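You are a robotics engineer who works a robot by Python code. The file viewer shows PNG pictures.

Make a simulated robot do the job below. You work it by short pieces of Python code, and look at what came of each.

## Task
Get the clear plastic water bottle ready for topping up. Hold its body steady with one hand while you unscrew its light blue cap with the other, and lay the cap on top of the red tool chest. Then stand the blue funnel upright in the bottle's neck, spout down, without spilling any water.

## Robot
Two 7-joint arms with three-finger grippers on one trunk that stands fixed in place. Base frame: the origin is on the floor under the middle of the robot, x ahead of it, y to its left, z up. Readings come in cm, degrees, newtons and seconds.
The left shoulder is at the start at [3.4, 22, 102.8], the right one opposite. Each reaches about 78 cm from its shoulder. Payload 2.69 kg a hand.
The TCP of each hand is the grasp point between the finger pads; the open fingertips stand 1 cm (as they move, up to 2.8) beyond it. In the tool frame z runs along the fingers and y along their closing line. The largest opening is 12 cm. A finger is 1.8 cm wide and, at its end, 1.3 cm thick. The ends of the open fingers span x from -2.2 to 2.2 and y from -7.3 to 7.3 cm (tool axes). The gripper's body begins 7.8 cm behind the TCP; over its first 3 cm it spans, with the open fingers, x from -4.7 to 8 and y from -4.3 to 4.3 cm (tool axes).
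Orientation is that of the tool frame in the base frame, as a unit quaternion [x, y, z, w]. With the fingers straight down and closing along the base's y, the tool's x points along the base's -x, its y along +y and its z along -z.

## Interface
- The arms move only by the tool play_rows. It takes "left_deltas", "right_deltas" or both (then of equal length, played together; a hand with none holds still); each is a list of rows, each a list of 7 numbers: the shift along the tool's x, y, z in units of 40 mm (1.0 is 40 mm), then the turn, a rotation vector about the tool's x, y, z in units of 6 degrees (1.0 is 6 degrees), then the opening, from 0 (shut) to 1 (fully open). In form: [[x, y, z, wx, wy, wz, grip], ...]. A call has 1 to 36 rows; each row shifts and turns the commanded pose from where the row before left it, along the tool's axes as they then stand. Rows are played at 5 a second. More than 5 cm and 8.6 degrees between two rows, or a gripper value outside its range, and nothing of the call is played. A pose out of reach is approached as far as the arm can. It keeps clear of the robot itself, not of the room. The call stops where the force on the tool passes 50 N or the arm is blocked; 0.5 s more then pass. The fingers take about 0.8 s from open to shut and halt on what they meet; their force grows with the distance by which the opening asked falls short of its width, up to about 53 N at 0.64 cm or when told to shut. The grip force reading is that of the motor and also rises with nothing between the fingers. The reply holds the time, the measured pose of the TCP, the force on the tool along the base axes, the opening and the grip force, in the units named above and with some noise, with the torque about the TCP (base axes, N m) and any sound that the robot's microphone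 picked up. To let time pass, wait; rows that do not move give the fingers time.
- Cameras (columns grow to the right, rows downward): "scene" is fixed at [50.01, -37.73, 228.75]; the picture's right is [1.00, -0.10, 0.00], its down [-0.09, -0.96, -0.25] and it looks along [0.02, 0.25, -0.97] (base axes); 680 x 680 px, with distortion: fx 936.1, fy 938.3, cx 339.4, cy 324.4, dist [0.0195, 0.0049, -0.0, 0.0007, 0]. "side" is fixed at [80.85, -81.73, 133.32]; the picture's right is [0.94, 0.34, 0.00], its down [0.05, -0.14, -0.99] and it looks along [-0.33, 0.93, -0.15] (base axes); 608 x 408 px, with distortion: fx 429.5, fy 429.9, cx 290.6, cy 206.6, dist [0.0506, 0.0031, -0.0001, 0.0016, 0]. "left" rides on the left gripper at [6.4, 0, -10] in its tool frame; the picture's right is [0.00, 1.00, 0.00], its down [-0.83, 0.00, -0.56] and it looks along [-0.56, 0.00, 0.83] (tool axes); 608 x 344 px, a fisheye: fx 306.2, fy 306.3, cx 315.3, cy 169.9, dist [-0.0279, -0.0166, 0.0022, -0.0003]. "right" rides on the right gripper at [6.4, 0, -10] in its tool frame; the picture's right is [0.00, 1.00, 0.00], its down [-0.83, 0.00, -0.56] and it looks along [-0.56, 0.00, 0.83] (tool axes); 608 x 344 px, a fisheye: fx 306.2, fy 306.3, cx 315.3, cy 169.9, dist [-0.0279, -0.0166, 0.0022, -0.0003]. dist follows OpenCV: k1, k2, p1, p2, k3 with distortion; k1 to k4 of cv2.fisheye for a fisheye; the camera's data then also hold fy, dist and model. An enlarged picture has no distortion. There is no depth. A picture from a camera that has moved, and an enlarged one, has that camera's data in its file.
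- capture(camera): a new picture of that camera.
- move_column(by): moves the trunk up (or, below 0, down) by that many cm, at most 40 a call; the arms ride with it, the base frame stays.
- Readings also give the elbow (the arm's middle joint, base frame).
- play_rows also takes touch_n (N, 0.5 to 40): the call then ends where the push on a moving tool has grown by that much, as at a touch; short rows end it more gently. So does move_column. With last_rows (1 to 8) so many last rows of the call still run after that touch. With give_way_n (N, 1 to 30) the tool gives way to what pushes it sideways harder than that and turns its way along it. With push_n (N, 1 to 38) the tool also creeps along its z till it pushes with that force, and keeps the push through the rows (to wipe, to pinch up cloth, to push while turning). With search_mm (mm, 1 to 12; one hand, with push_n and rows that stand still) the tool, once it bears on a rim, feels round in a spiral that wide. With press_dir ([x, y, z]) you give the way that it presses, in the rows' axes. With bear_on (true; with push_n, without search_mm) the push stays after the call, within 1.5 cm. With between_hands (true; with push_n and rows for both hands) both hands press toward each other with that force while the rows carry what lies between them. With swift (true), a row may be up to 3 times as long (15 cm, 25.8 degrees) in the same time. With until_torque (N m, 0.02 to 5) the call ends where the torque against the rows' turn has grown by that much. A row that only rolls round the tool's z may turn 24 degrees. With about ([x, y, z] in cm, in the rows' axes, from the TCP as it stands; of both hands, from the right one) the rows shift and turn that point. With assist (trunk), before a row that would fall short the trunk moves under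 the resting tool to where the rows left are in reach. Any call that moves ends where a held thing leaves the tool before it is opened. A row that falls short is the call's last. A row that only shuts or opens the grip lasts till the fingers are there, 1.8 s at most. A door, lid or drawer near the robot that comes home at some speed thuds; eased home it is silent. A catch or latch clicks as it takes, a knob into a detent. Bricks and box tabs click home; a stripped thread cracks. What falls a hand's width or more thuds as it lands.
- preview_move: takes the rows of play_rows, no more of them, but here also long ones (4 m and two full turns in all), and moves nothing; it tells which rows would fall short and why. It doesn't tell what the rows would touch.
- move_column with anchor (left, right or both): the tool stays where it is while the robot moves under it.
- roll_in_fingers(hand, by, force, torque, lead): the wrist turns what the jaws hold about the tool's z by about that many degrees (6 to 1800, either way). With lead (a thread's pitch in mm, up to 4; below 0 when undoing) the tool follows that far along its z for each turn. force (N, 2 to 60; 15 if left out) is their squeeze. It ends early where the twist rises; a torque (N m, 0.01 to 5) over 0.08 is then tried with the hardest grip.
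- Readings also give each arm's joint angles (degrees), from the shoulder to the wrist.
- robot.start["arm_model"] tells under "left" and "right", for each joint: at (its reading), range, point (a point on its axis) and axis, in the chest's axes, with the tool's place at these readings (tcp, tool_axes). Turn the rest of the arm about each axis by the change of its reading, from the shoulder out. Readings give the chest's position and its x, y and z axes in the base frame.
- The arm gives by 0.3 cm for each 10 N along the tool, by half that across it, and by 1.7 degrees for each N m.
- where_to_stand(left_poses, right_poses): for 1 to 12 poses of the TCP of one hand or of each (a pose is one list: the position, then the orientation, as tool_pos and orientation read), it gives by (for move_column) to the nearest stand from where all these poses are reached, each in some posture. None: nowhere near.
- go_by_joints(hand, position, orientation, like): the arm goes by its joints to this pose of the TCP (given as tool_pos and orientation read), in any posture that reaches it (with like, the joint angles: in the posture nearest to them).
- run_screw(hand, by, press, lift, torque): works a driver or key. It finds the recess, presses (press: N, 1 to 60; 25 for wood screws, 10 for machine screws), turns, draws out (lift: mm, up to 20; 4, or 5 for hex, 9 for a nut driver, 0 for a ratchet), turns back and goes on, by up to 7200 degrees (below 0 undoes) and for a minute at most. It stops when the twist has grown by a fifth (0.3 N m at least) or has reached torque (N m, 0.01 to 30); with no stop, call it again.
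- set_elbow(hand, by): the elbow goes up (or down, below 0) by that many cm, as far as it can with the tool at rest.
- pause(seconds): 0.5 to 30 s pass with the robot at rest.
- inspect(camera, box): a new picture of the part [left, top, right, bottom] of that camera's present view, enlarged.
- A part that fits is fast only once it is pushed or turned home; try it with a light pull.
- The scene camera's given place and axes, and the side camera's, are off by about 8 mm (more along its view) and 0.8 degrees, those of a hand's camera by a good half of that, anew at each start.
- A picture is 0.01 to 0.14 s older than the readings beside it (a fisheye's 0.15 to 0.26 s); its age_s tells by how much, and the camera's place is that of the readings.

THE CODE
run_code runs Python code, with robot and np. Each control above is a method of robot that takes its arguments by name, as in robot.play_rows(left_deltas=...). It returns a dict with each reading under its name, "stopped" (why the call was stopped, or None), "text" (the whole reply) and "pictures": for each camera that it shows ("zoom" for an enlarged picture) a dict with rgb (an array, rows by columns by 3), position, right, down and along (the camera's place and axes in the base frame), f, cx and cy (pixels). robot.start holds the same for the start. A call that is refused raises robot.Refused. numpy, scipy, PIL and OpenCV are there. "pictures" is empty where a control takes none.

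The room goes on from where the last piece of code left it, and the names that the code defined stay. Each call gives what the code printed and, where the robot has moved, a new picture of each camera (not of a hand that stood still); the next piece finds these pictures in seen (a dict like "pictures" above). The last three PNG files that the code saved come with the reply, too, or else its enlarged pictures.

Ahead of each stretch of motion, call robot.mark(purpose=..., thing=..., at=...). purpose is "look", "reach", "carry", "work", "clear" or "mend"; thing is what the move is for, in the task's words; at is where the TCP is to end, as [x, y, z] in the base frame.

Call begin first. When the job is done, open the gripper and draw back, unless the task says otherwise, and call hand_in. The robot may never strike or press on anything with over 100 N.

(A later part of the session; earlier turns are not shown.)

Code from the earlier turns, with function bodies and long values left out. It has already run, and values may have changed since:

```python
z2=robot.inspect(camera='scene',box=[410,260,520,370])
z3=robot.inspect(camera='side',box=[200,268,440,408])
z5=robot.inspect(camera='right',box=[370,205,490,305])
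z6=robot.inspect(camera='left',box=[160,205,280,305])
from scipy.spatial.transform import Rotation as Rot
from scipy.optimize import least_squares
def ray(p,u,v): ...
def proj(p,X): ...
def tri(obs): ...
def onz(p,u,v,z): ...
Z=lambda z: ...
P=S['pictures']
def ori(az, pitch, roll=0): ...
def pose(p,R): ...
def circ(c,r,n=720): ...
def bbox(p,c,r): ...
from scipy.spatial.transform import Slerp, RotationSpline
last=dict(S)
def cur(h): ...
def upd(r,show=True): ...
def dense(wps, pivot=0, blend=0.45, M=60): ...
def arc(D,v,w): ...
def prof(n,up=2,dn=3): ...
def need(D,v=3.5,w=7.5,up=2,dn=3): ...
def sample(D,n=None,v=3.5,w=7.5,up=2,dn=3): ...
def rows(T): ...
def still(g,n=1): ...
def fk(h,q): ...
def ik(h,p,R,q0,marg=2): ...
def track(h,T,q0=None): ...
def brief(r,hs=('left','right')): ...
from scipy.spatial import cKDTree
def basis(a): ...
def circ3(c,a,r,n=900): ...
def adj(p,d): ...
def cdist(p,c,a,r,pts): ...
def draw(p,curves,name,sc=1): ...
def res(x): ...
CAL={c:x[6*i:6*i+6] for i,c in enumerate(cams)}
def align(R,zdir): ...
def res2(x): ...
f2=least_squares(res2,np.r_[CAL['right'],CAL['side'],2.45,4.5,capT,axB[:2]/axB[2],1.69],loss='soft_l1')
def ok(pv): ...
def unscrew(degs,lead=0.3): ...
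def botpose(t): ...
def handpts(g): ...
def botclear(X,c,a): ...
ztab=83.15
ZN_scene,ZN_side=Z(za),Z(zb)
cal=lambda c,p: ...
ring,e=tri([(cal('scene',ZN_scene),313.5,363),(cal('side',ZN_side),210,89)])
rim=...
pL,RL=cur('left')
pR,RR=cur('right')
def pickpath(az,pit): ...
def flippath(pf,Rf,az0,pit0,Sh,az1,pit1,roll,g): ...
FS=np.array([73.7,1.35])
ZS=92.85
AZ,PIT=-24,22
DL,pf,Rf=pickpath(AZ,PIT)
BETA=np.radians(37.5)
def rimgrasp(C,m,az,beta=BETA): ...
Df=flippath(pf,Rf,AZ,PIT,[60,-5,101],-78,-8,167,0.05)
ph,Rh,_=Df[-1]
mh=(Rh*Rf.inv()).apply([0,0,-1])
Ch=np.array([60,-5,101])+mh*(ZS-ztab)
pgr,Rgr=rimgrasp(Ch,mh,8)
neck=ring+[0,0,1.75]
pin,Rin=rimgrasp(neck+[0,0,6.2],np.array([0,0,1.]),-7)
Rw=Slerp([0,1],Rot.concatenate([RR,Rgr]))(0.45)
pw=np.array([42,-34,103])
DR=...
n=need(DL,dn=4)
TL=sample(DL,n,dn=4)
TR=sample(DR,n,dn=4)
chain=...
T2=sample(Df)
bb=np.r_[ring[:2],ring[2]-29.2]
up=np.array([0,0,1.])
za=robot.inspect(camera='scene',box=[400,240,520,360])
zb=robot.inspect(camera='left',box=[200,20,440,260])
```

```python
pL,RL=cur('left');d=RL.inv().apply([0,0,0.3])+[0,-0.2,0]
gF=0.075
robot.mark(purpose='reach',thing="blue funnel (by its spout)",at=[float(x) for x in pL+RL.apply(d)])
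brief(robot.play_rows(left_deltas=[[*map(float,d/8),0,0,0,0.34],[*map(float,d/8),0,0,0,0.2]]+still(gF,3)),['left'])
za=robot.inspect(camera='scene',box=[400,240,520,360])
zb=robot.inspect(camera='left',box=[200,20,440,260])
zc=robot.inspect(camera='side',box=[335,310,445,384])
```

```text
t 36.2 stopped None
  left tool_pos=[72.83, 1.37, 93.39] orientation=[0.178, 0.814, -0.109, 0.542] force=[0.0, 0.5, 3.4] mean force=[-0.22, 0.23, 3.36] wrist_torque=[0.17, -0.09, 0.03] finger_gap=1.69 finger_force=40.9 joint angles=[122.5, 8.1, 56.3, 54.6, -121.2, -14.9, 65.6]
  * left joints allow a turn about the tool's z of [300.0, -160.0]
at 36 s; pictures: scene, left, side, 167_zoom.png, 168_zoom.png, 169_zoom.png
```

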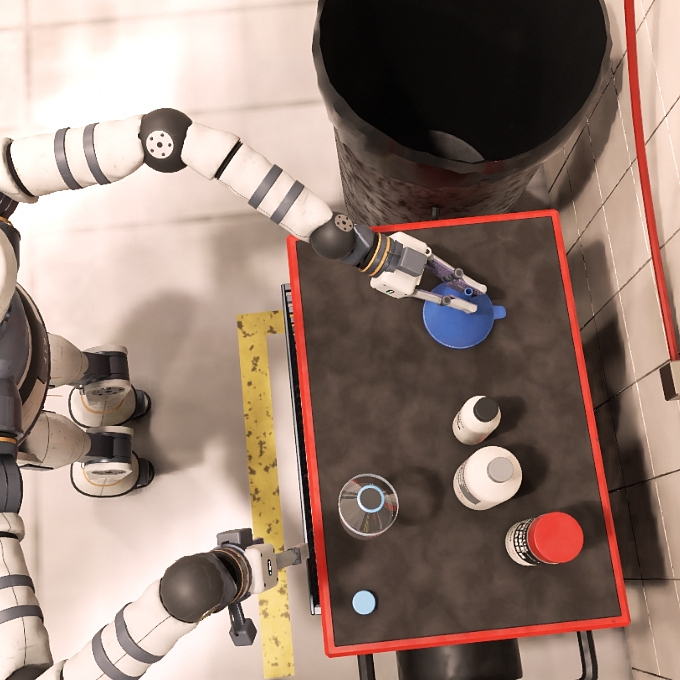

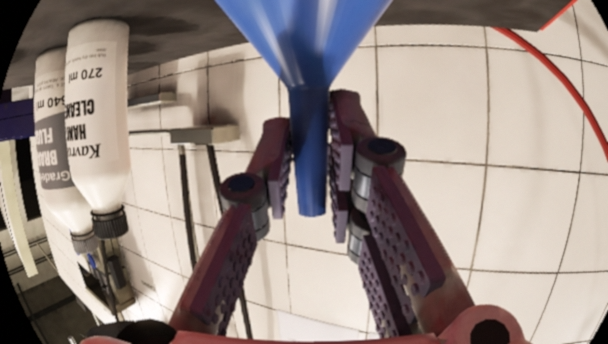

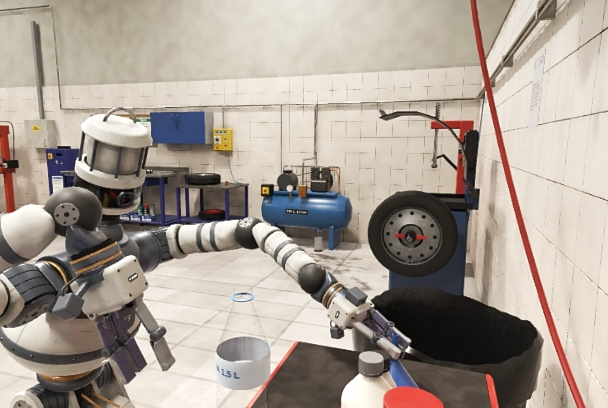

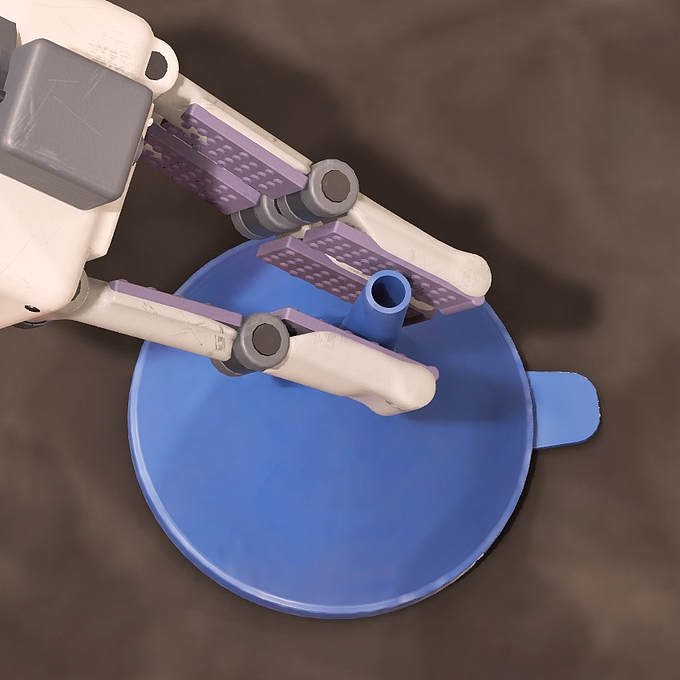

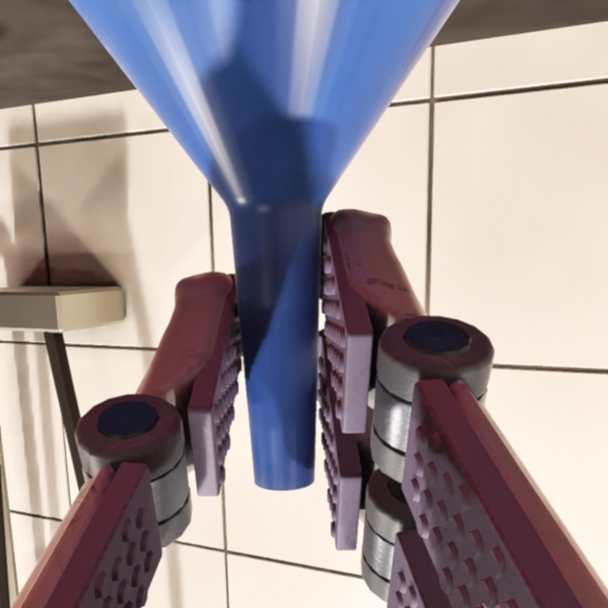

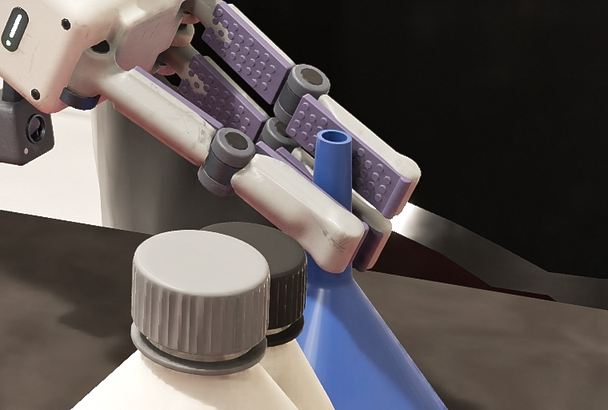

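```python
pL,RL=cur('left');pR,RR=cur('right')
Cf_t=RL.inv().apply(np.array([73.65,1.1,ztab])-pL);m_t=RL.inv().apply([0,0,-1])
def funpts(C,m): return np.vstack([circ3(C,m,5.7,40),circ3(C-3.7*m,m,3.2,20),C-12.15*m,C-9*m])
Df=flippath(pL,RL,AZ,PIT,[60,-5,101],-78,-8,167,gF)
dR=RL*Df[0][1].inv();Df=[(p,Rot.from_rotvec(dR.as_rotvec()*max(0,1-i/30))*R,g) for i,(p,R,g) in enumerate(Df)]
ph,Rh,_=Df[-1];mh=Rh.apply(m_t);Ch=ph+Rh.apply(Cf_t);pgr,Rgr=rimgrasp(Ch,mh,8)
DR=dense([(pR,RR,0.42),([42,-18,110],Slerp([0,1],Rot.concatenate([RR,Rgr]))(0.5),0.42),(pgr-Rgr.apply([0,0,7]),Rgr,0.36)])
n=need(Df,w=8);TL=sample(Df,n,w=8);TR=sample(DR,n,up=8,dn=3)
def cyl(X,c,r,top): return np.hypot(np.maximum(np.linalg.norm(X[:,:2]-c,axis=1)-r,0),np.maximum(X[:,2]-top,0)).min()
cl=[]
for (p,R,g),(q,Q,h) in zip(TR,TL):
    X=p+R.apply(handpts(12*g));F=funpts(q+Q.apply(Cf_t),Q.apply(m_t));Y=q+Q.apply(handpts(1.7))
    cl.append([botclear(X,bb,up),botclear(F,bb,up),cyl(F,[73.1,-17.3],3.2,100.5),cKDTree(np.vstack([F,Y])).query(X)[0].min(),Y[:,2].min()-ztab,F[:,2].min()-ztab])
cl=np.array(cl);print(cl.min(0),cl[:,5])
pv=robot.preview_move(left_deltas=rows(TL)+still(gF),right_deltas=rows(TR+[(pgr,Rgr,0.36)]));print(n,pv['text'])
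if ok(pv) and cl[:,:5].min()>2.5 and cl[1:,5].min()>0:
    robot.mark(purpose='carry',thing="blue funnel (turned spout down, to the other hand)",at=[float(x) for x in ph])
    brief(robot.play_rows(left_deltas=rows(TL),right_deltas=rows(TR)))
    u,v=proj(P['scene'],Ch)[0];za=robot.inspect(camera='scene',box=[int(u-80),int(v-70),int(u+60),int(v+70)])
    u,v=proj(P['side'],Ch-4*mh)[0];zc=robot.inspect(camera='side',box=[int(u-105),int(v-70),int(u+75),int(v+51)])
    zb=robot.inspect(camera='right',box=[130,0,450,230])
```

```text
[ 4.66 12.61  4.83  5.5   5.58 -0.01] [-0.01  1.09  3.18  4.08  4.48  4.98  5.58  6.28  7.1   8.03  9.06 10.19 11.41 12.71 14.04 15.41 16.79 17.89 17.53 17.16 16.8  16.45 16.12 15.89 15.74 15.67]
25 every row is in reach
t 41.5 stopped None
  left tool_pos=[60.04, -3.84, 101.01] orientation=[0.458, -0.466, 0.638, 0.408] force=[-0.2, -0.3, 0.0] wrist_torque=[0.03, 0.0, 0.01] finger_gap=1.69 finger_force=40.7 joint angles=[94.5, 19.4, 110.1, 54.0, -12.1, -46.5, 74.7]
  right tool_pos=[47.81, -10.5, 113.59] orientation=[0.647, -0.638, 0.166, -0.384] force=[0.5, 0.4, 0.2] wrist_torque=[0.0, 0.01, 0.02] finger_gap=4.34 finger_force=0.0 joint angles=[153.8, 41.8, 84.9, 104.6, -85.4, -69.5, -22.4]
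  * left joints allow a turn about the tool's z of [260.0, -120.0]
  * right joints allow a turn about the tool's z of [190.0, -150.0]
at 42 s; pictures: scene, right, left, side, 173_zoom.png, 174_zoom.png, 175_zoom.png
```

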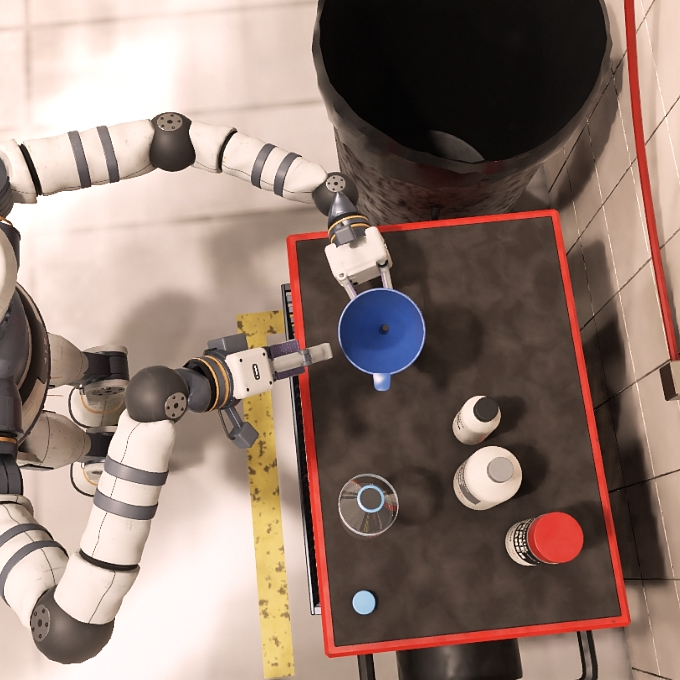

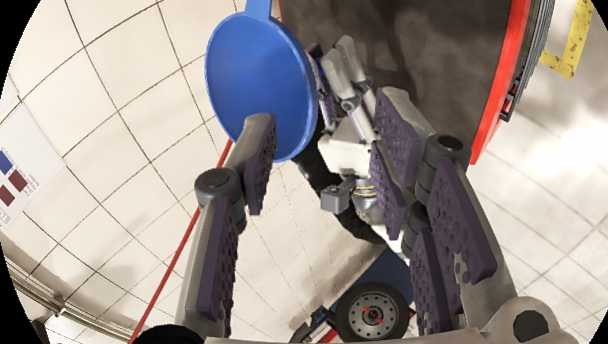

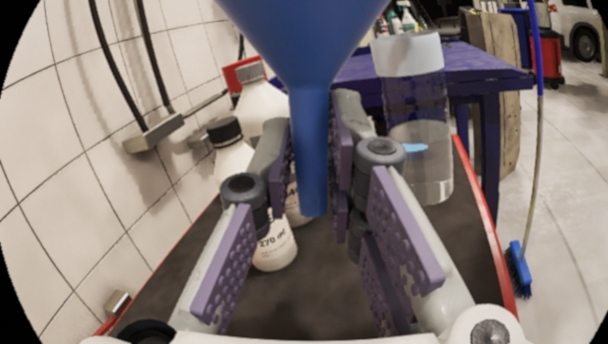

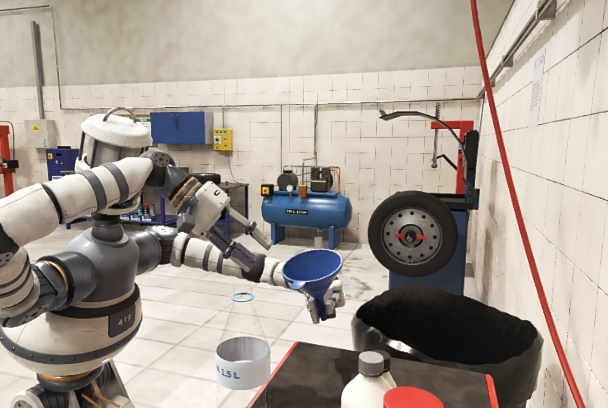

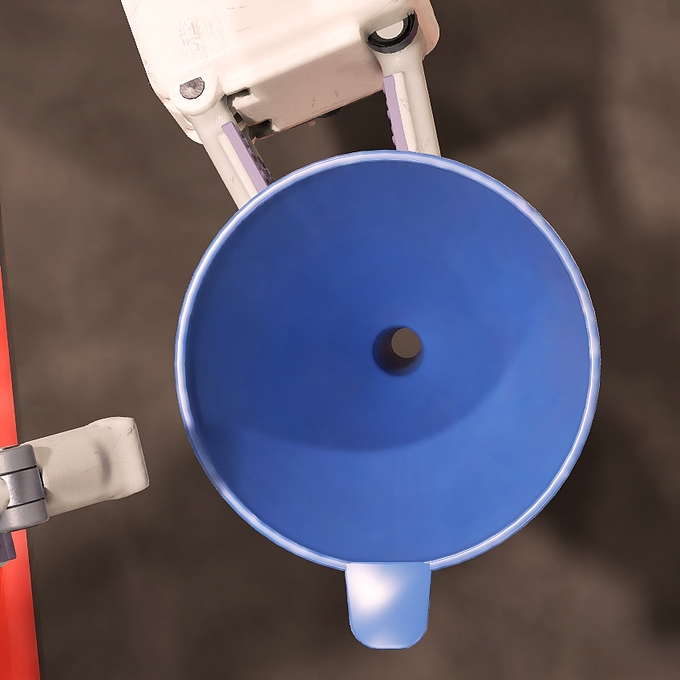

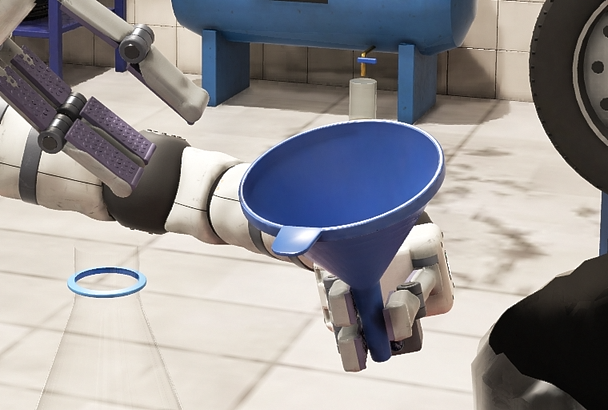

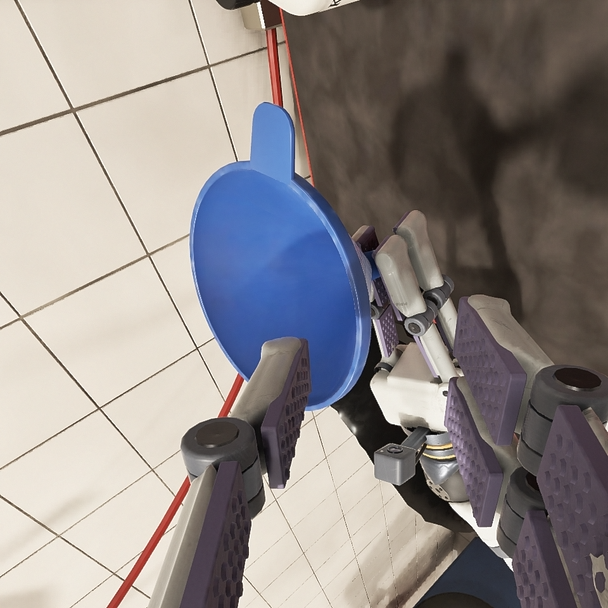

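```python
CAL['right']=(f2.x[:6]*0.7+CAL['right']*0.3)
pL,RL=cur('left');pR,RR=cur('right');mh=RL.apply(m_t);Ch=pL+RL.apply(Cf_t);print('predicted',Ch,mh)
ps,pd,pr=cal('scene',Z(za)),cal('side',Z(zc)),cal('right',Z(zb))
e_s=[(175,360),(190,280),(238,210),(310,165),(390,150),(470,167),(540,212),(585,282),(601,362),(585,442),(538,512),(470,556),(305,556),(236,510),(191,442)]
e_d=[(239,198),(255,163),(300,134),(370,120),(420,130),(444,160),(430,193),(385,220),(335,232),(255,222)]
e_r=[(190,245),(196,197),(220,168),(200,300),(222,350),(310,185),(340,235),(357,300),(355,360),(335,400)]
def res3(x):
    C=x[:3];m=np.r_[x[3:5],1];m/=np.linalg.norm(m)
    return np.r_[cdist(ps,C,m,x[5],e_s)/3,cdist(pd,C,m,x[5],e_d)/2,cdist(pr,C,m,x[5],e_r)/2,(proj(ps,C-6.75*m)[0]-[399,351])/2,(proj(pd,C-12.15*m)[0]-[381,358])/2]
f=least_squares(res3,np.r_[Ch,mh[:2]/mh[2],5.66],loss='soft_l1');C1=f.x[:3];m1=np.r_[f.x[3:5],1];m1/=np.linalg.norm(m1);print(f.cost,C1,m1,f.x[5])
pgr,Rgr=rimgrasp(C1,m1,8);print(pgr,RR.inv().apply(pgr-pR),np.degrees((RR.inv()*Rgr).as_rotvec()))
cv=[circ3(C1,m1,f.x[5]),circ3(C1-0.6*m1,m1,5.5),circ3(C1-3*m1,m1,3.68),circ3(C1-6.75*m1,m1,0.82),circ3(C1-12.15*m1,m1,0.6)]
draw(ps,cv,'a.png');draw(pd,cv,'b.png',2);draw(pr,cv,'c.png');
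```

```text
predicted [ 58.82  -7.59 110.5 ] [-0.13 -0.29  0.95]
17.89587905357561 [ 59.05  -7.49 110.38] [-0.12 -0.29  0.95] 5.732607496545823
[ 53.16  -8.05 109.46] [-0.5  -0.55  7.15] [-0.53 -0.1  -0.09]
at 42 s; pictures: a.png, b.png, c.png
```

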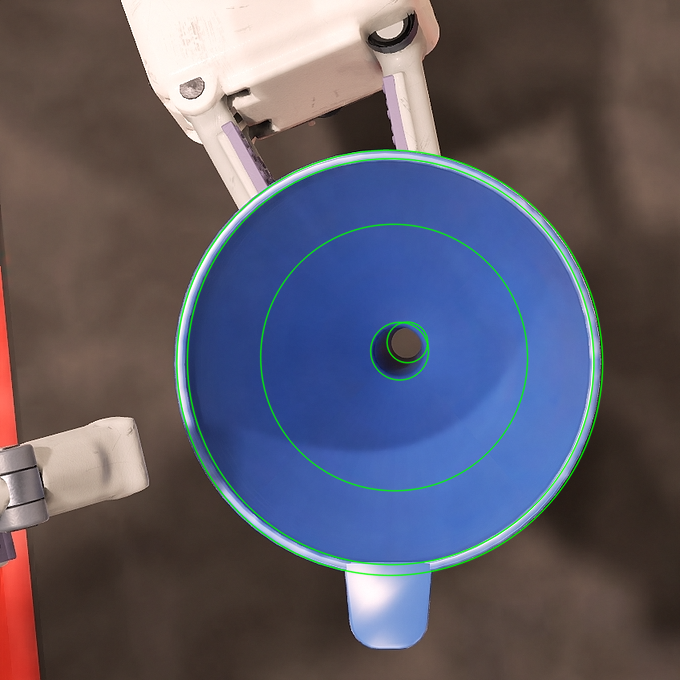

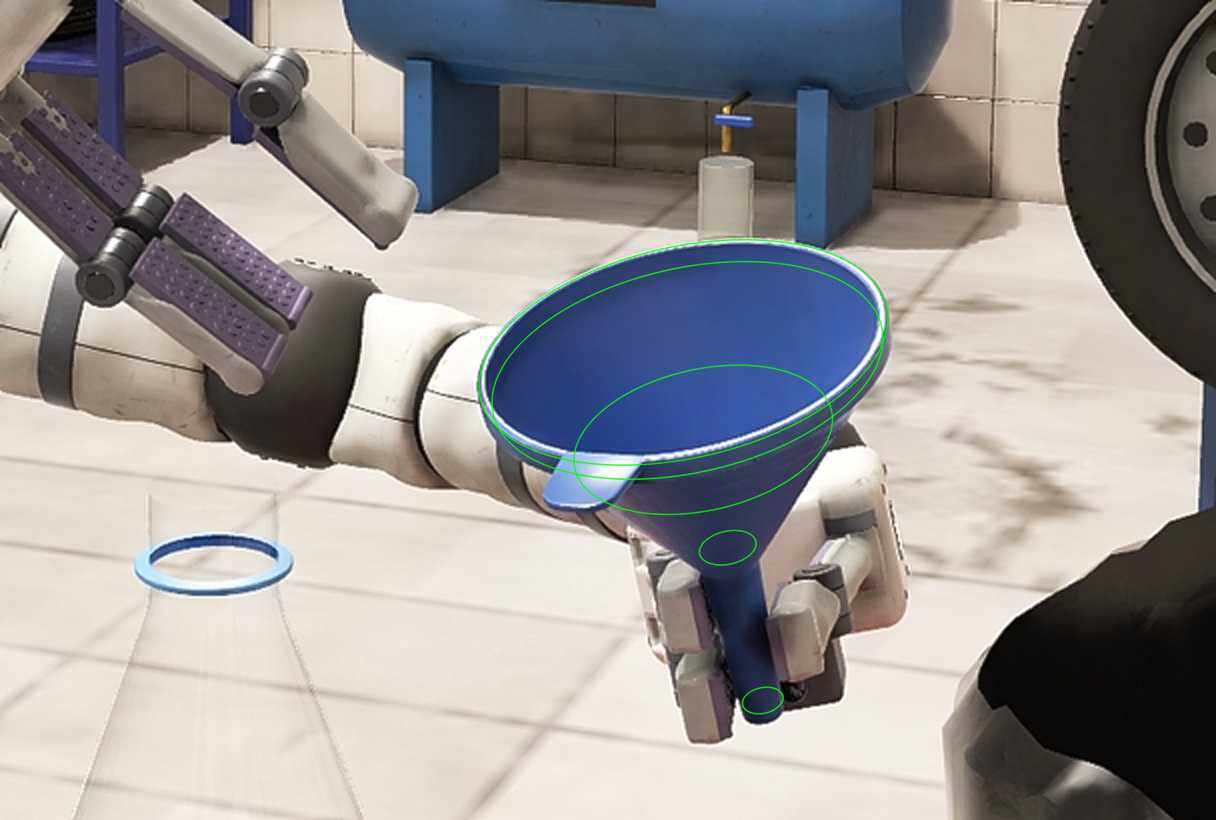

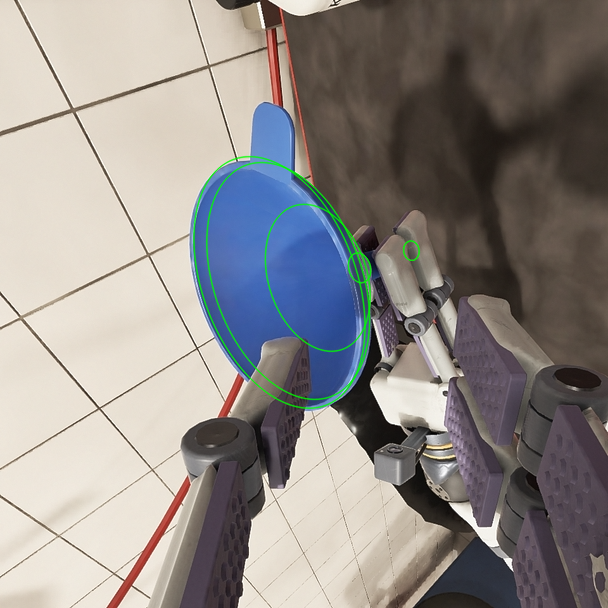

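```python
pgr,Rgr=rimgrasp(0.7*C1+0.3*Ch,m1,8,np.radians(32))
TR=sample(dense([(pR,RR,0.36),(pgr-Rgr.apply([0,0,3.5]),Rgr,0.3),(pgr,Rgr,0.2)]),v=1.8,w=3)
pv=robot.preview_move(right_deltas=rows(TR));print(pv['text'])
if ok(pv):
    robot.mark(purpose='reach',thing="blue funnel (by its rim, to free the spout)",at=[float(x) for x in pgr])
    brief(robot.play_rows(right_deltas=rows(TR)+still(0,3)))
    u,v=proj(P['scene'],Ch)[0];za=robot.inspect(camera='scene',box=[int(u-80),int(v-70),int(u+60),int(v+70)])
    u,v=proj(P['side'],Ch-4*mh)[0];zc=robot.inspect(camera='side',box=[int(u-105),int(v-70),int(u+75),int(v+51)])
    zb=robot.inspect(camera='right',box=[130,0,450,230])
```

```text
every row is in reach
t 44.9 stopped None
  left tool_pos=[59.86, -3.91, 100.95] orientation=[0.458, -0.469, 0.636, 0.408] force=[-1.7, 0.4, -0.1] mean force=[-1.39, 0.49, -0.11] wrist_torque=[0.23, -0.27, -0.41] finger_gap=1.69 finger_force=40.2 joint angles=[94.7, 19.5, 109.9, 54.2, -12.2, -46.5, 74.8]
  right tool_pos=[53.26, -7.99, 109.64] orientation=[0.672, -0.641, 0.133, -0.346] force=[1.6, -0.1, 0.2] mean force=[1.28, -0.35, 0.21] wrist_torque=[-0.25, 0.16, 0.34] finger_gap=0.61 finger_force=51.2 joint angles=[146.7, 33.0, 81.9, 90.7, -82.5, -66.0, -31.3]
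  * right joints allow a turn about the tool's z of [200.0, -140.0]
at 45 s; pictures: scene, right, side, 179_zoom.png, 180_zoom.png, 181_zoom.png
```

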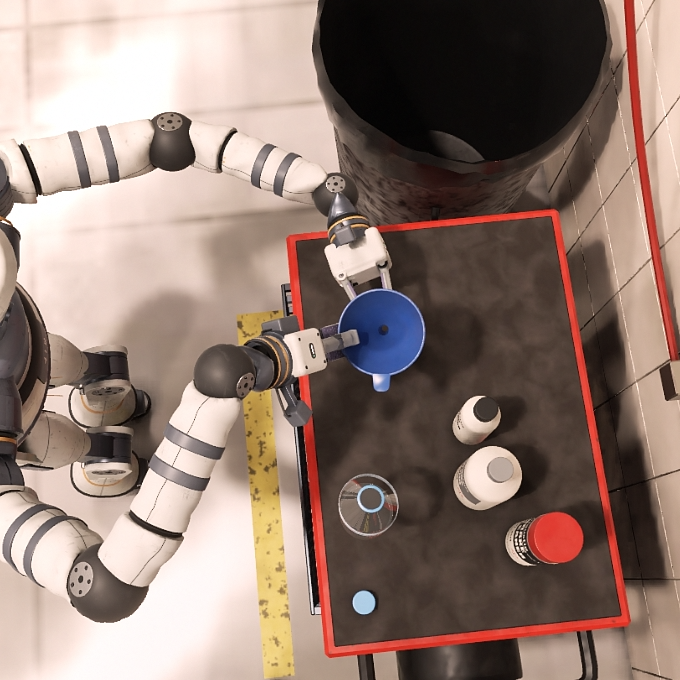

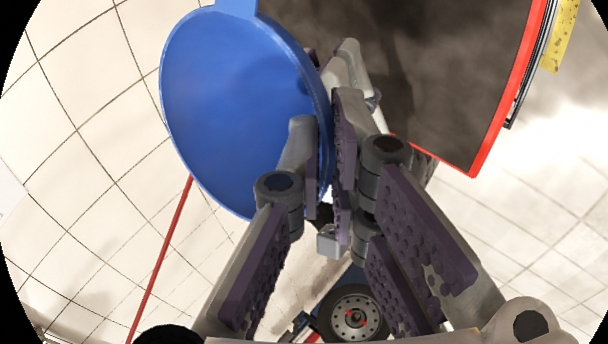

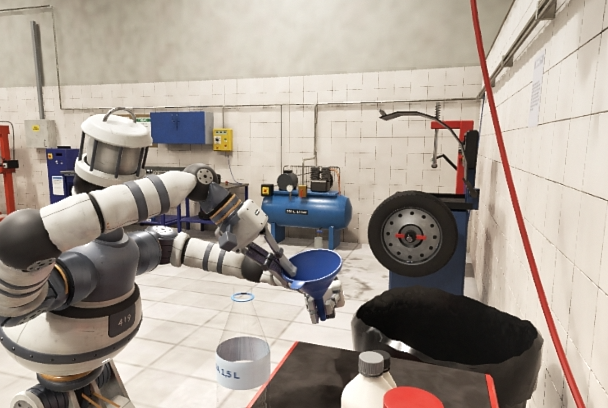

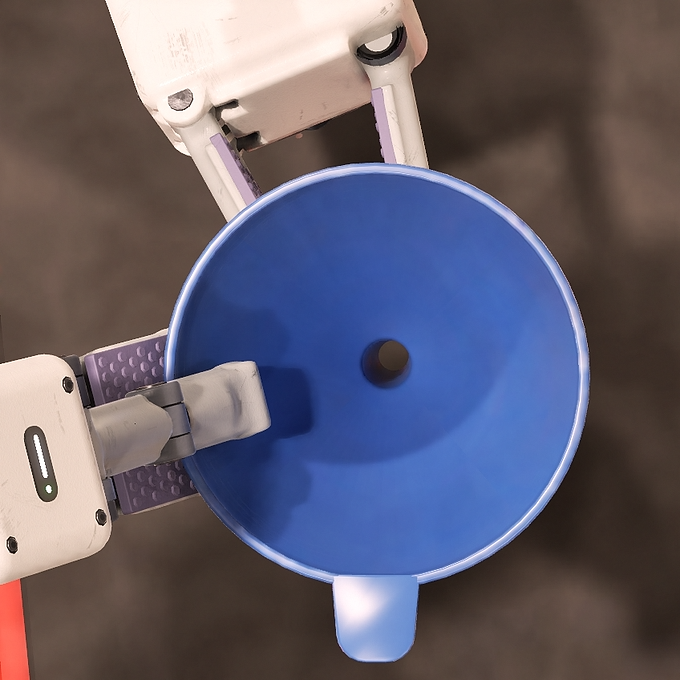

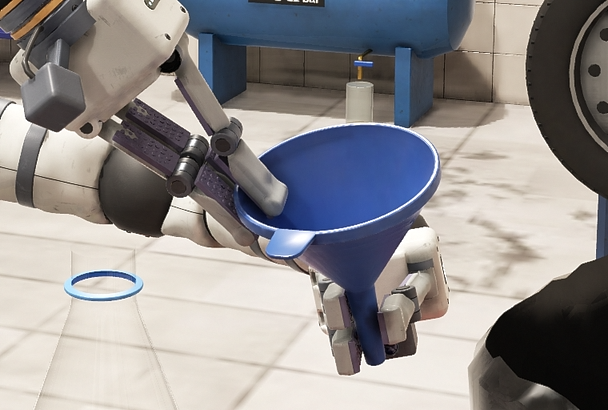

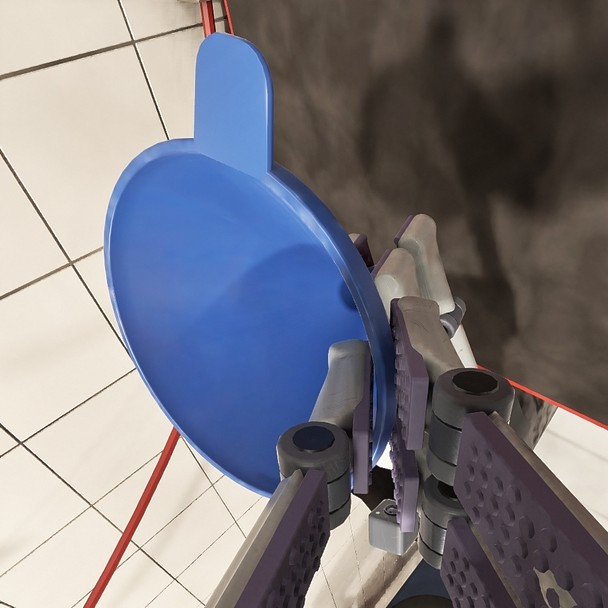

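```python
robot.mark(purpose='clear',thing="blue funnel's spout",at=last['left_tool_pos'])
brief(robot.play_rows(left_deltas=still(0.42,2)))
u,v=proj(P['scene'],Ch)[0];za=robot.inspect(camera='scene',box=[int(u-80),int(v-70),int(u+60),int(v+70)])
u,v=proj(P['side'],Ch-4*mh)[0];zc=robot.inspect(camera='side',box=[int(u-105),int(v-70),int(u+75),int(v+51)])
zb=robot.inspect(camera='right',box=[130,0,450,230])
```

```text
t 46.5 stopped None
  left tool_pos=[59.91, -3.9, 100.97] orientation=[0.458, -0.467, 0.637, 0.409] force=[0.3, -0.1, 0.5] mean force=[-0.4, -0.04, 0.15] wrist_torque=[0.01, 0.04, 0.02] finger_gap=5.07 finger_force=0.1 joint angles=[94.6, 19.4, 109.9, 53.9, -12.0, -46.6, 74.8]
  right tool_pos=[53.22, -8.12, 109.81] orientation=[0.668, -0.643, 0.133, -0.349] force=[0.0, 0.1, 0.6] mean force=[0.35, 0.13, 0.05] wrist_torque=[-0.01, 0.03, 0.05] finger_gap=0.57 finger_force=51.6 joint angles=[146.8, 33.2, 81.8, 91.1, -82.9, -65.8, -30.2]
  * left joints allow a turn about the tool's z of [260.0, -120.0]
at 47 s; pictures: scene, left, side, 184_zoom.png, 185_zoom.png, 186_zoom.png
```

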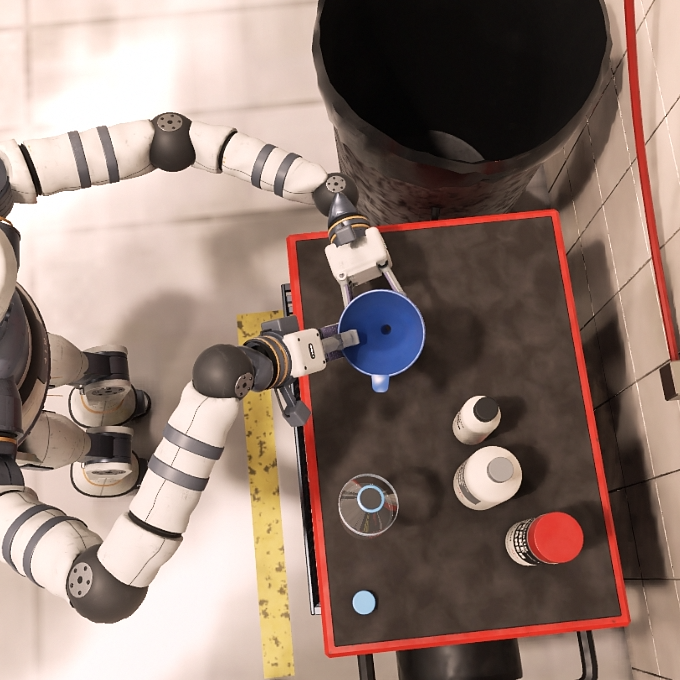

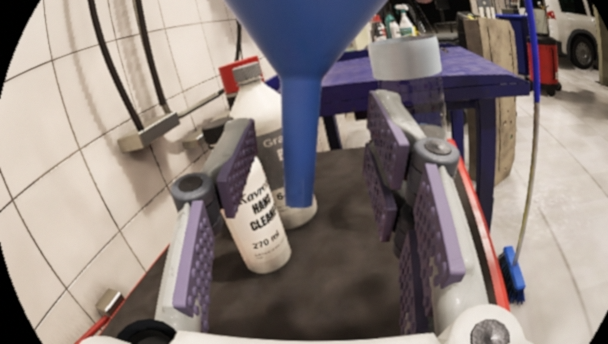

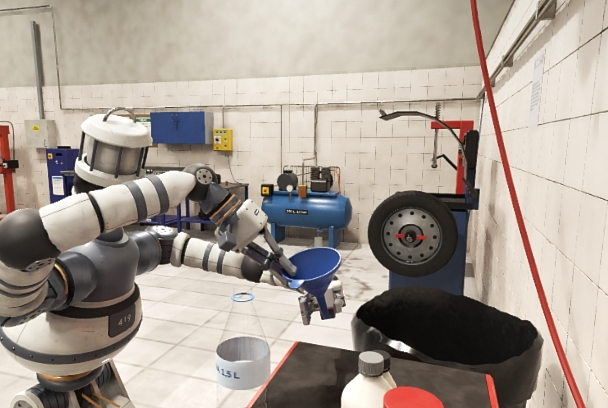

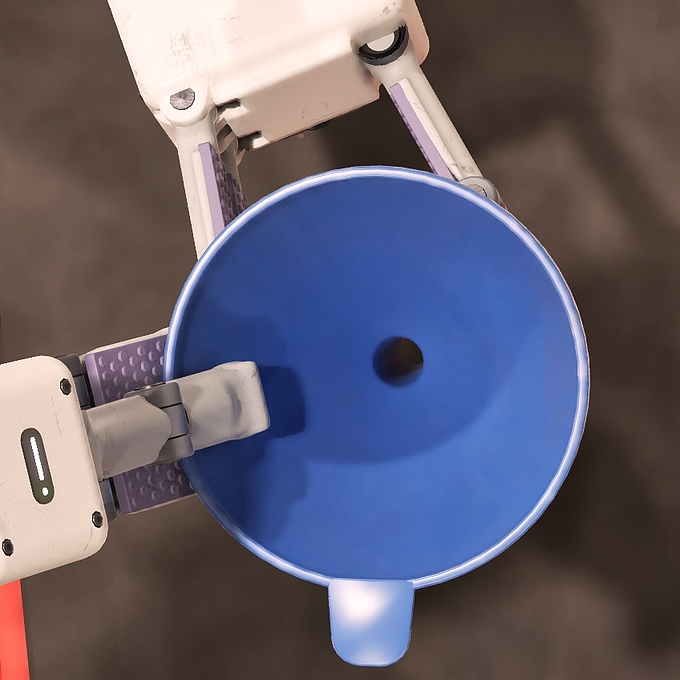

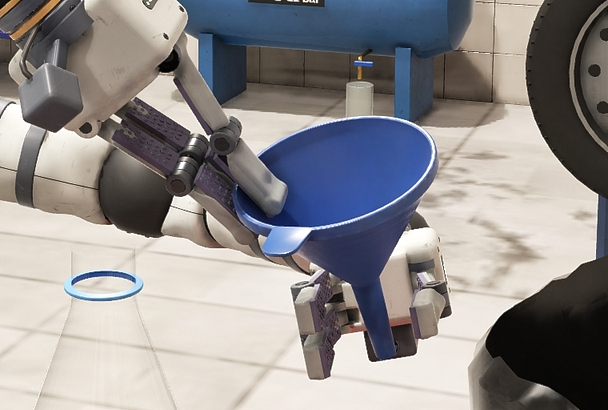

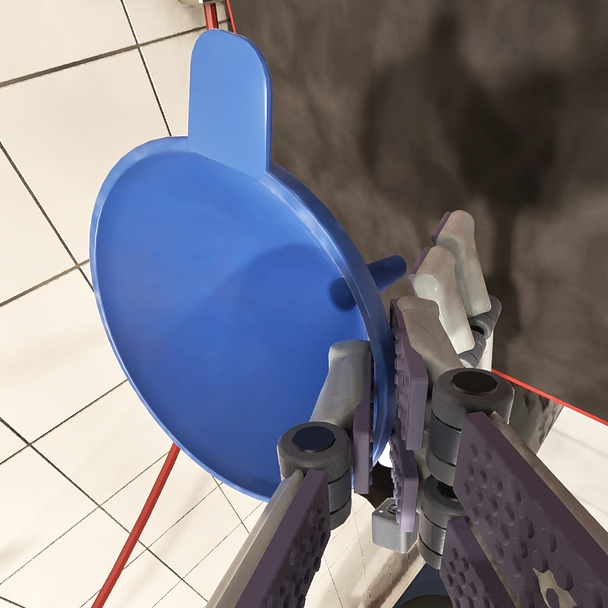

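```python
pL,RL=cur('left');pR,RR=cur('right')
ps,pd,pr,pl=cal('scene',Z(za)),cal('side',Z(zc)),cal('right',Z(zb)),cal('left',seen['left'])
e_s=[(165,360),(180,295),(228,226),(298,182),(378,166),(460,182),(528,227),(574,297),(590,378),(574,458),(528,527),(458,573),(296,573),(227,527)]
e_d=[(234,200),(262,153),(305,128),(365,116),(412,123),(437,152),(425,186),(380,216),(325,232),(250,225)]
e_r=[(90,245),(95,200),(118,160),(160,139),(100,315),(130,385),(175,445),(230,487),(300,195),(340,248),(365,305)]
def res3(x):
    C=x[:3];m=np.r_[x[3:5],1];m/=np.linalg.norm(m);L=x[6]
    return np.r_[cdist(ps,C,m,x[5],e_s)/3,cdist(pd,C,m,x[5],e_d)/2,cdist(pr,C,m,x[5],e_r)/4,(proj(ps,C-(L-5.4)*m)[0]-[398,361])/2,(proj(pd,C-L*m)[0]-[386,355])/1.5,(proj(pl,C-L*m)[0]-[300,202])/2,(proj(pr,C-L*m)[0]-[399,266])/4]
f=least_squares(res3,np.r_[C1,m1[:2]/m1[2],5.66,12.4],loss='soft_l1');C2=f.x[:3];m2=np.r_[f.x[3:5],1];m2/=np.linalg.norm(m2);FL=f.x[6];print(f.cost,C2,m2,f.x[5:])
tip_t=RR.inv().apply(C2-FL*m2-pR);mR_t=RR.inv().apply(m2);print(tip_t,mR_t,np.degrees(np.arccos(-mR_t[2])))
def upright(az,lean=0):
    R=ori(az,60,90);m=R.apply(mR_t);v=np.cross(m,up);s=np.linalg.norm(v);R=Rot.from_rotvec(v/s*np.arcsin(s))*R
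    return Rot.from_rotvec(-np.radians(lean)*np.array([-np.sin(np.radians(az)),np.cos(np.radians(az)),0]))*R
for lean in (0,5,8,12,16):
    R1=upright(-7,lean);p1=neck+[0,0,1.5]-R1.apply(tip_t);R2=upright(-7);p2=neck-[0,0,6]-R2.apply(tip_t)
    T=[(pR,RR,0),(p1+[0,5,0.7],R1,0),(p1,R1,0),(p2+[0,0,2],R2,0),(p2,R2,0),(p2-R2.apply([0,0,4.5]),R2,0.2)]
    print(lean,p1,p2,track('right',T)[2][:8],robot.preview_move(right_deltas=rows(T))['text'][:170])
```

```text
9.182518230499044 [ 58.95  -7.75 110.69] [-0.17 -0.31  0.94] [ 5.74 12.49]
[ 0.    1.2  13.95] [ 0.02 -0.49 -0.87] 29.388873150104747
0 [ 49.43 -27.86 127.08] [ 49.43 -27.86 119.58] [ 161.31   13.71   79.82   19.87  -82.37 -110.24  -79.6     0.  ] every row is in reach
5 [ 48.35 -27.73 126.53] [ 49.43 -27.86 119.58] [ 164.96   27.68   79.72   49.65  -79.69 -104.44  -63.83    0.  ] every row is in reach
8 [ 47.72 -27.65 126.15] [ 49.43 -27.86 119.58] [ 166.38   32.31   79.7    59.6   -80.06 -101.68  -58.76    0.  ] every row is in reach
12 [ 46.92 -27.55 125.6 ] [ 49.43 -27.86 119.58] [167.94  37.41  79.7   70.58 -81.39 -98.39 -53.21   0.  ] every row is in reach
16 [ 46.16 -27.46 124.99] [ 49.43 -27.86 119.58] [169.19  41.81  79.76  80.07 -83.41 -95.51 -48.37   0.  ] every row is in reach
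at 47 s; pictures: scene, side
```

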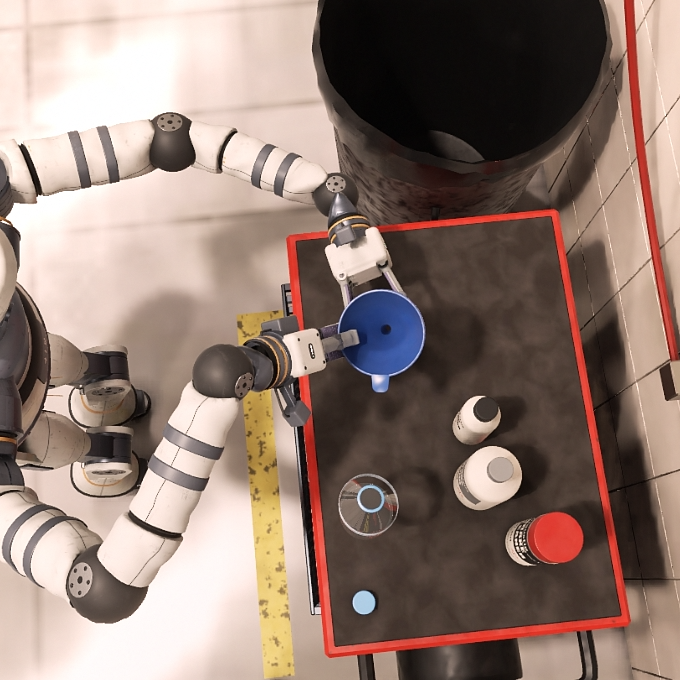

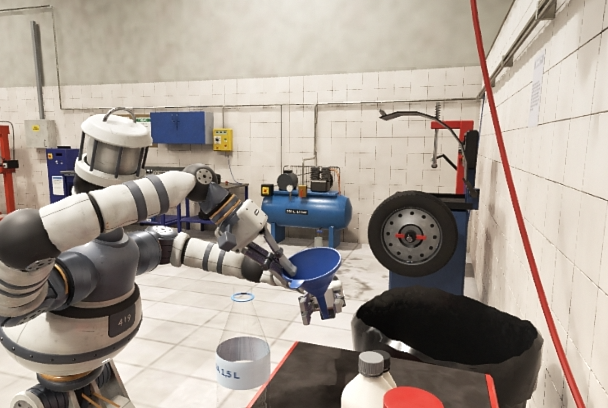

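```python
R1=upright(-7,6);tip0=pR+RR.apply(tip_t);Rm=Slerp([0,1],Rot.concatenate([RR,R1]))
wp=[(tip0,RR),(tip0+m2*9,RR),(np.array([56.3,-17,neck[2]+3]),Rm(0.5)),(neck+[0,1.0,2.6],R1),(neck+[0,0,1.3],R1)]
DR=dense([(t-R.apply(tip_t),R,0) for t,R in wp],blend=[(0.5,0.5),(0.5,0.5),(0.25,0.8)])
pLend=np.array([53,4,106]);RLend=Rot.from_euler('z',6,degrees=True)*RL
DL=dense([(pL,RL,0.42),(pL-RL.apply([0,0,6]),RL,0.6),(pLend,RLend,1)])
n=need(DR,v=3.2,up=3,dn=4);TR=sample(DR,n,v=3.2,up=3,dn=4);TL=sample(DL,n,up=3,dn=4)
cl=[]
for (p,R,g),(q,Q,h) in zip(TR,TL):
    m=R.apply(mR_t);F=funpts(p+R.apply(tip_t)+12.15*m,m);Y=q+Q.apply(np.vstack([handpts(12*h),handpts(12*h-2.6)[:16]]))
    cl.append([botclear(F,bb,up),cKDTree(F).query(Y)[0].min()])
cl=np.array(cl);print(cl.T)
pv=robot.preview_move(left_deltas=rows(TL),right_deltas=rows(TR));print(n,pv['text'])
if ok(pv) and cl.min()>1.0:
    robot.mark(purpose='carry',thing="blue funnel to the bottle's neck",at=[float(x) for x in TR[-1][0]])
    brief(robot.play_rows(left_deltas=rows(TL),right_deltas=rows(TR)))
    za=robot.inspect(camera='scene',box=[300,410,440,550])
    zc=robot.inspect(camera='side',box=[145,185,335,313])
    zb=robot.inspect(camera='right',box=[270,20,420,150])
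```

```text
[[13.86 13.83 13.7  13.11 12.11 11.46 11.44 11.63 10.34  6.73  3.83  2.39  1.74  1.25]
 [ 1.88  2.19  2.35  2.67  5.85  9.72 13.26 16.61 19.98 23.56 26.49 28.67 29.74 29.79]]
13 every row is in reach
t 49.8 stopped None
  left tool_pos=[52.98, 3.95, 105.84] orientation=[0.483, -0.441, 0.657, 0.374] force=[-0.9, -0.3, 0.4] wrist_torque=[0.02, 0.01, -0.01] finger_gap=11.87 finger_force=0.0 joint angles=[94.3, 45.6, 111.0, 92.2, -12.4, -28.0, 84.6]
  right tool_pos=[48.13, -27.59, 126.23] orientation=[-0.631, 0.713, -0.23, 0.199] force=[0.8, -0.6, -0.4] wrist_torque=[0.0, 0.01, -0.02] finger_gap=0.57 finger_force=51.9 joint angles=[165.4, 29.9, 80.0, 54.1, -79.6, -103.3, -61.3]
  * left joints allow a turn about the tool's z of [290.0, -140.0]
  * right joints allow a turn about the tool's z of [230.0, -110.0]
at 50 s; pictures: scene, right, left, side, 196_zoom.png, 197_zoom.png, 198_zoom.png
```

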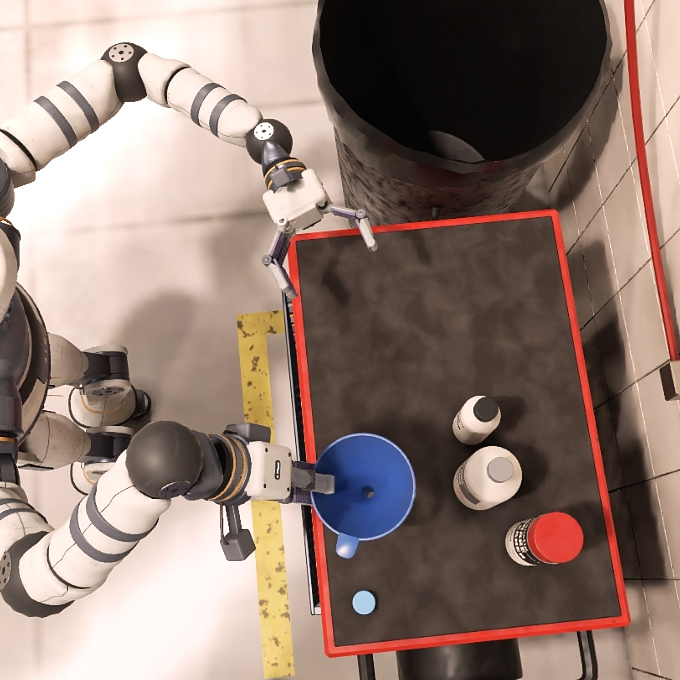

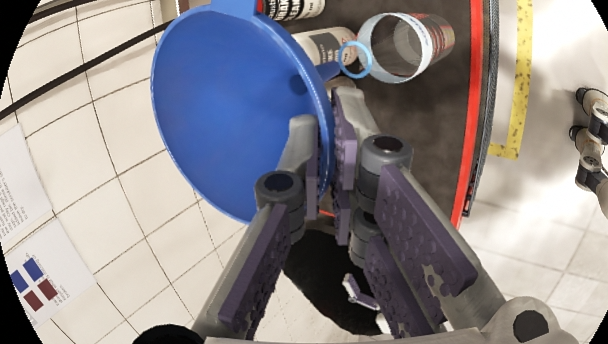

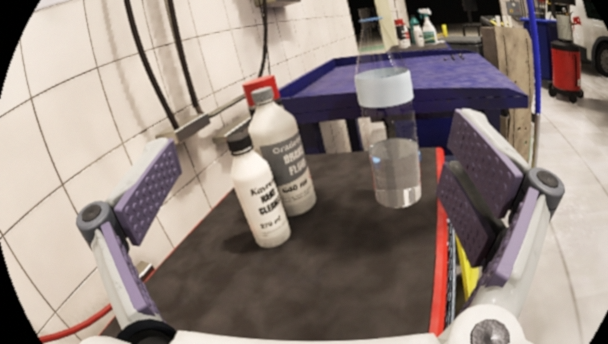

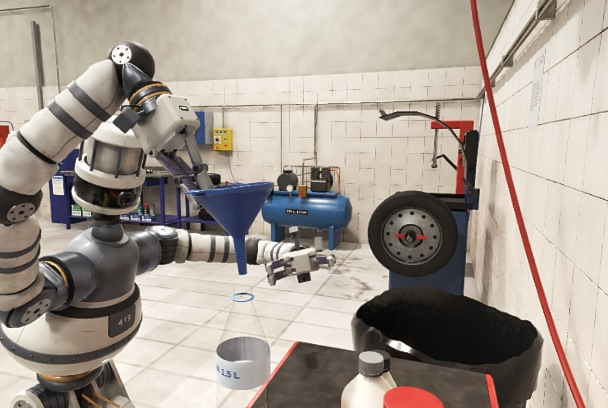

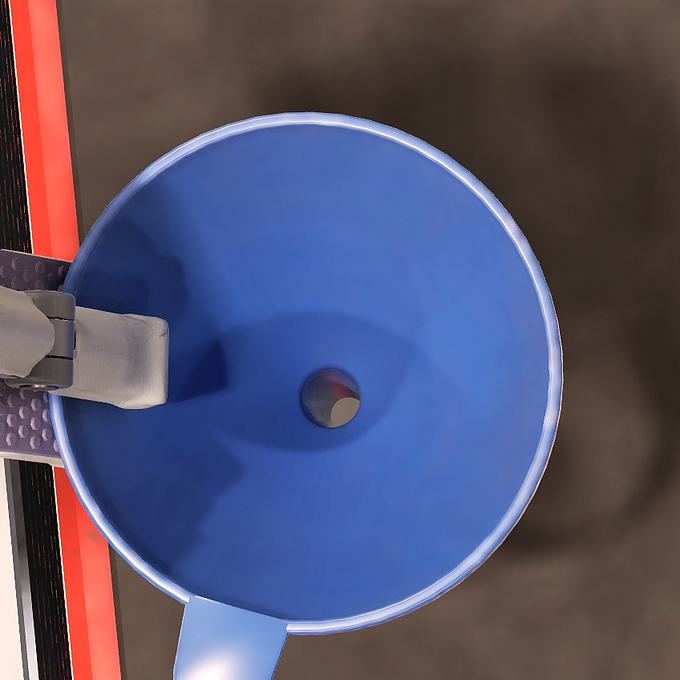

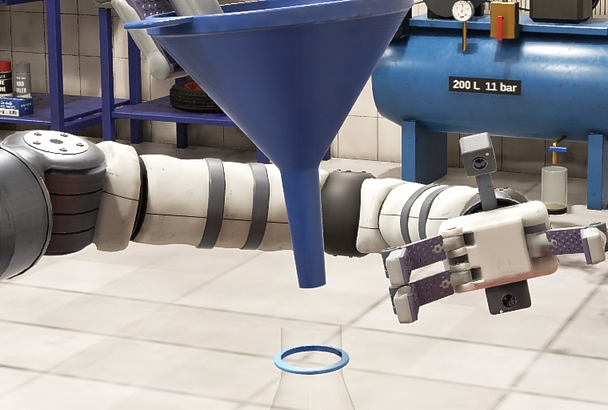

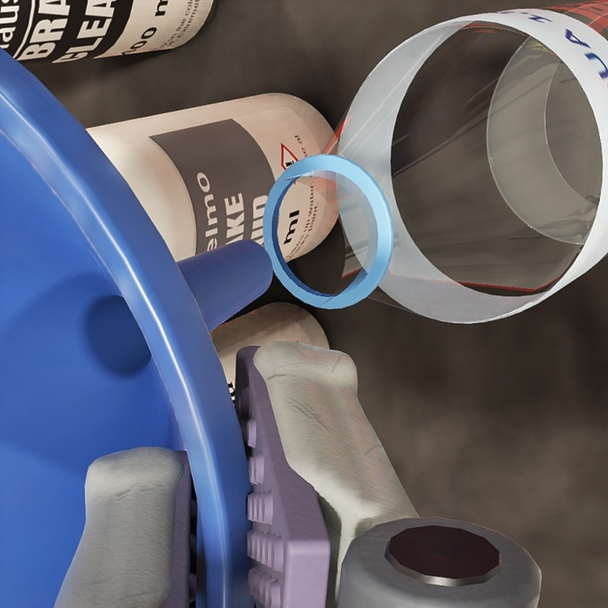

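```python
pR,RR=cur('right')
ps,pd,pr=cal('scene',Z(za)),cal('side',Z(zc)),cal('right',Z(zb))
print('ring',tri([(cal('scene',ZN_scene),313.5,363),(pd,311.5,360),(pr,329,231)]),ring)
tipm,e=tri([(ps,352,418),(pd,312.5,284.5),(pr,260,265)]);print('tip',tipm,e,'predicted',pR+RR.apply(tip_t))
e_s=[(49,390),(70,258),(125,180),(210,129),(305,111),(405,131),(488,187),(543,268),(563,372),(543,475),(488,558),(405,615),(310,634),(170,594),(100,530),(62,455)]
def res4(x):
    T=x[:3];m=np.r_[x[3:5],1];m/=np.linalg.norm(m)
    return np.r_[cdist(ps,T+FL*m,m,x[5],e_s)/3,(proj(ps,T+5.4*m)[0]-[332,398])/2,(proj(ps,T)[0]-[352,418])/3,(proj(pd,T)[0]-[312.5,284.5]),(proj(pd,T+5.4*m)[0]-[299.5,167])/[1,3],(proj(pr,T)[0]-[260,265])/6]
f=least_squares(res4,np.r_[tipm,-.1,0,5.7],loss='soft_l1');tip3=f.x[:3];m3=np.r_[f.x[3:5],1];m3/=np.linalg.norm(m3)
print(f.cost,tip3,np.round(m3,3).tolist(),f.x[5],np.round(RR.apply(mR_t),3).tolist())
```

```text
ring (array([ 55.12, -28.78, 111.  ]), array([0.09, 0.04, 0.1 ])) [ 55.16 -28.76 111.09]
tip [ 55.11 -28.69 114.37] [0.18 0.15 0.26] predicted [ 55.18 -28.55 114.17]
5.460557178516508 [ 55.23 -28.73 114.53] [-0.118, 0.016, 0.993] 5.7447018298626285 [-0.106, 0.004, 0.994]
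at 50 s; pictures: none, as the robot has not moved
```

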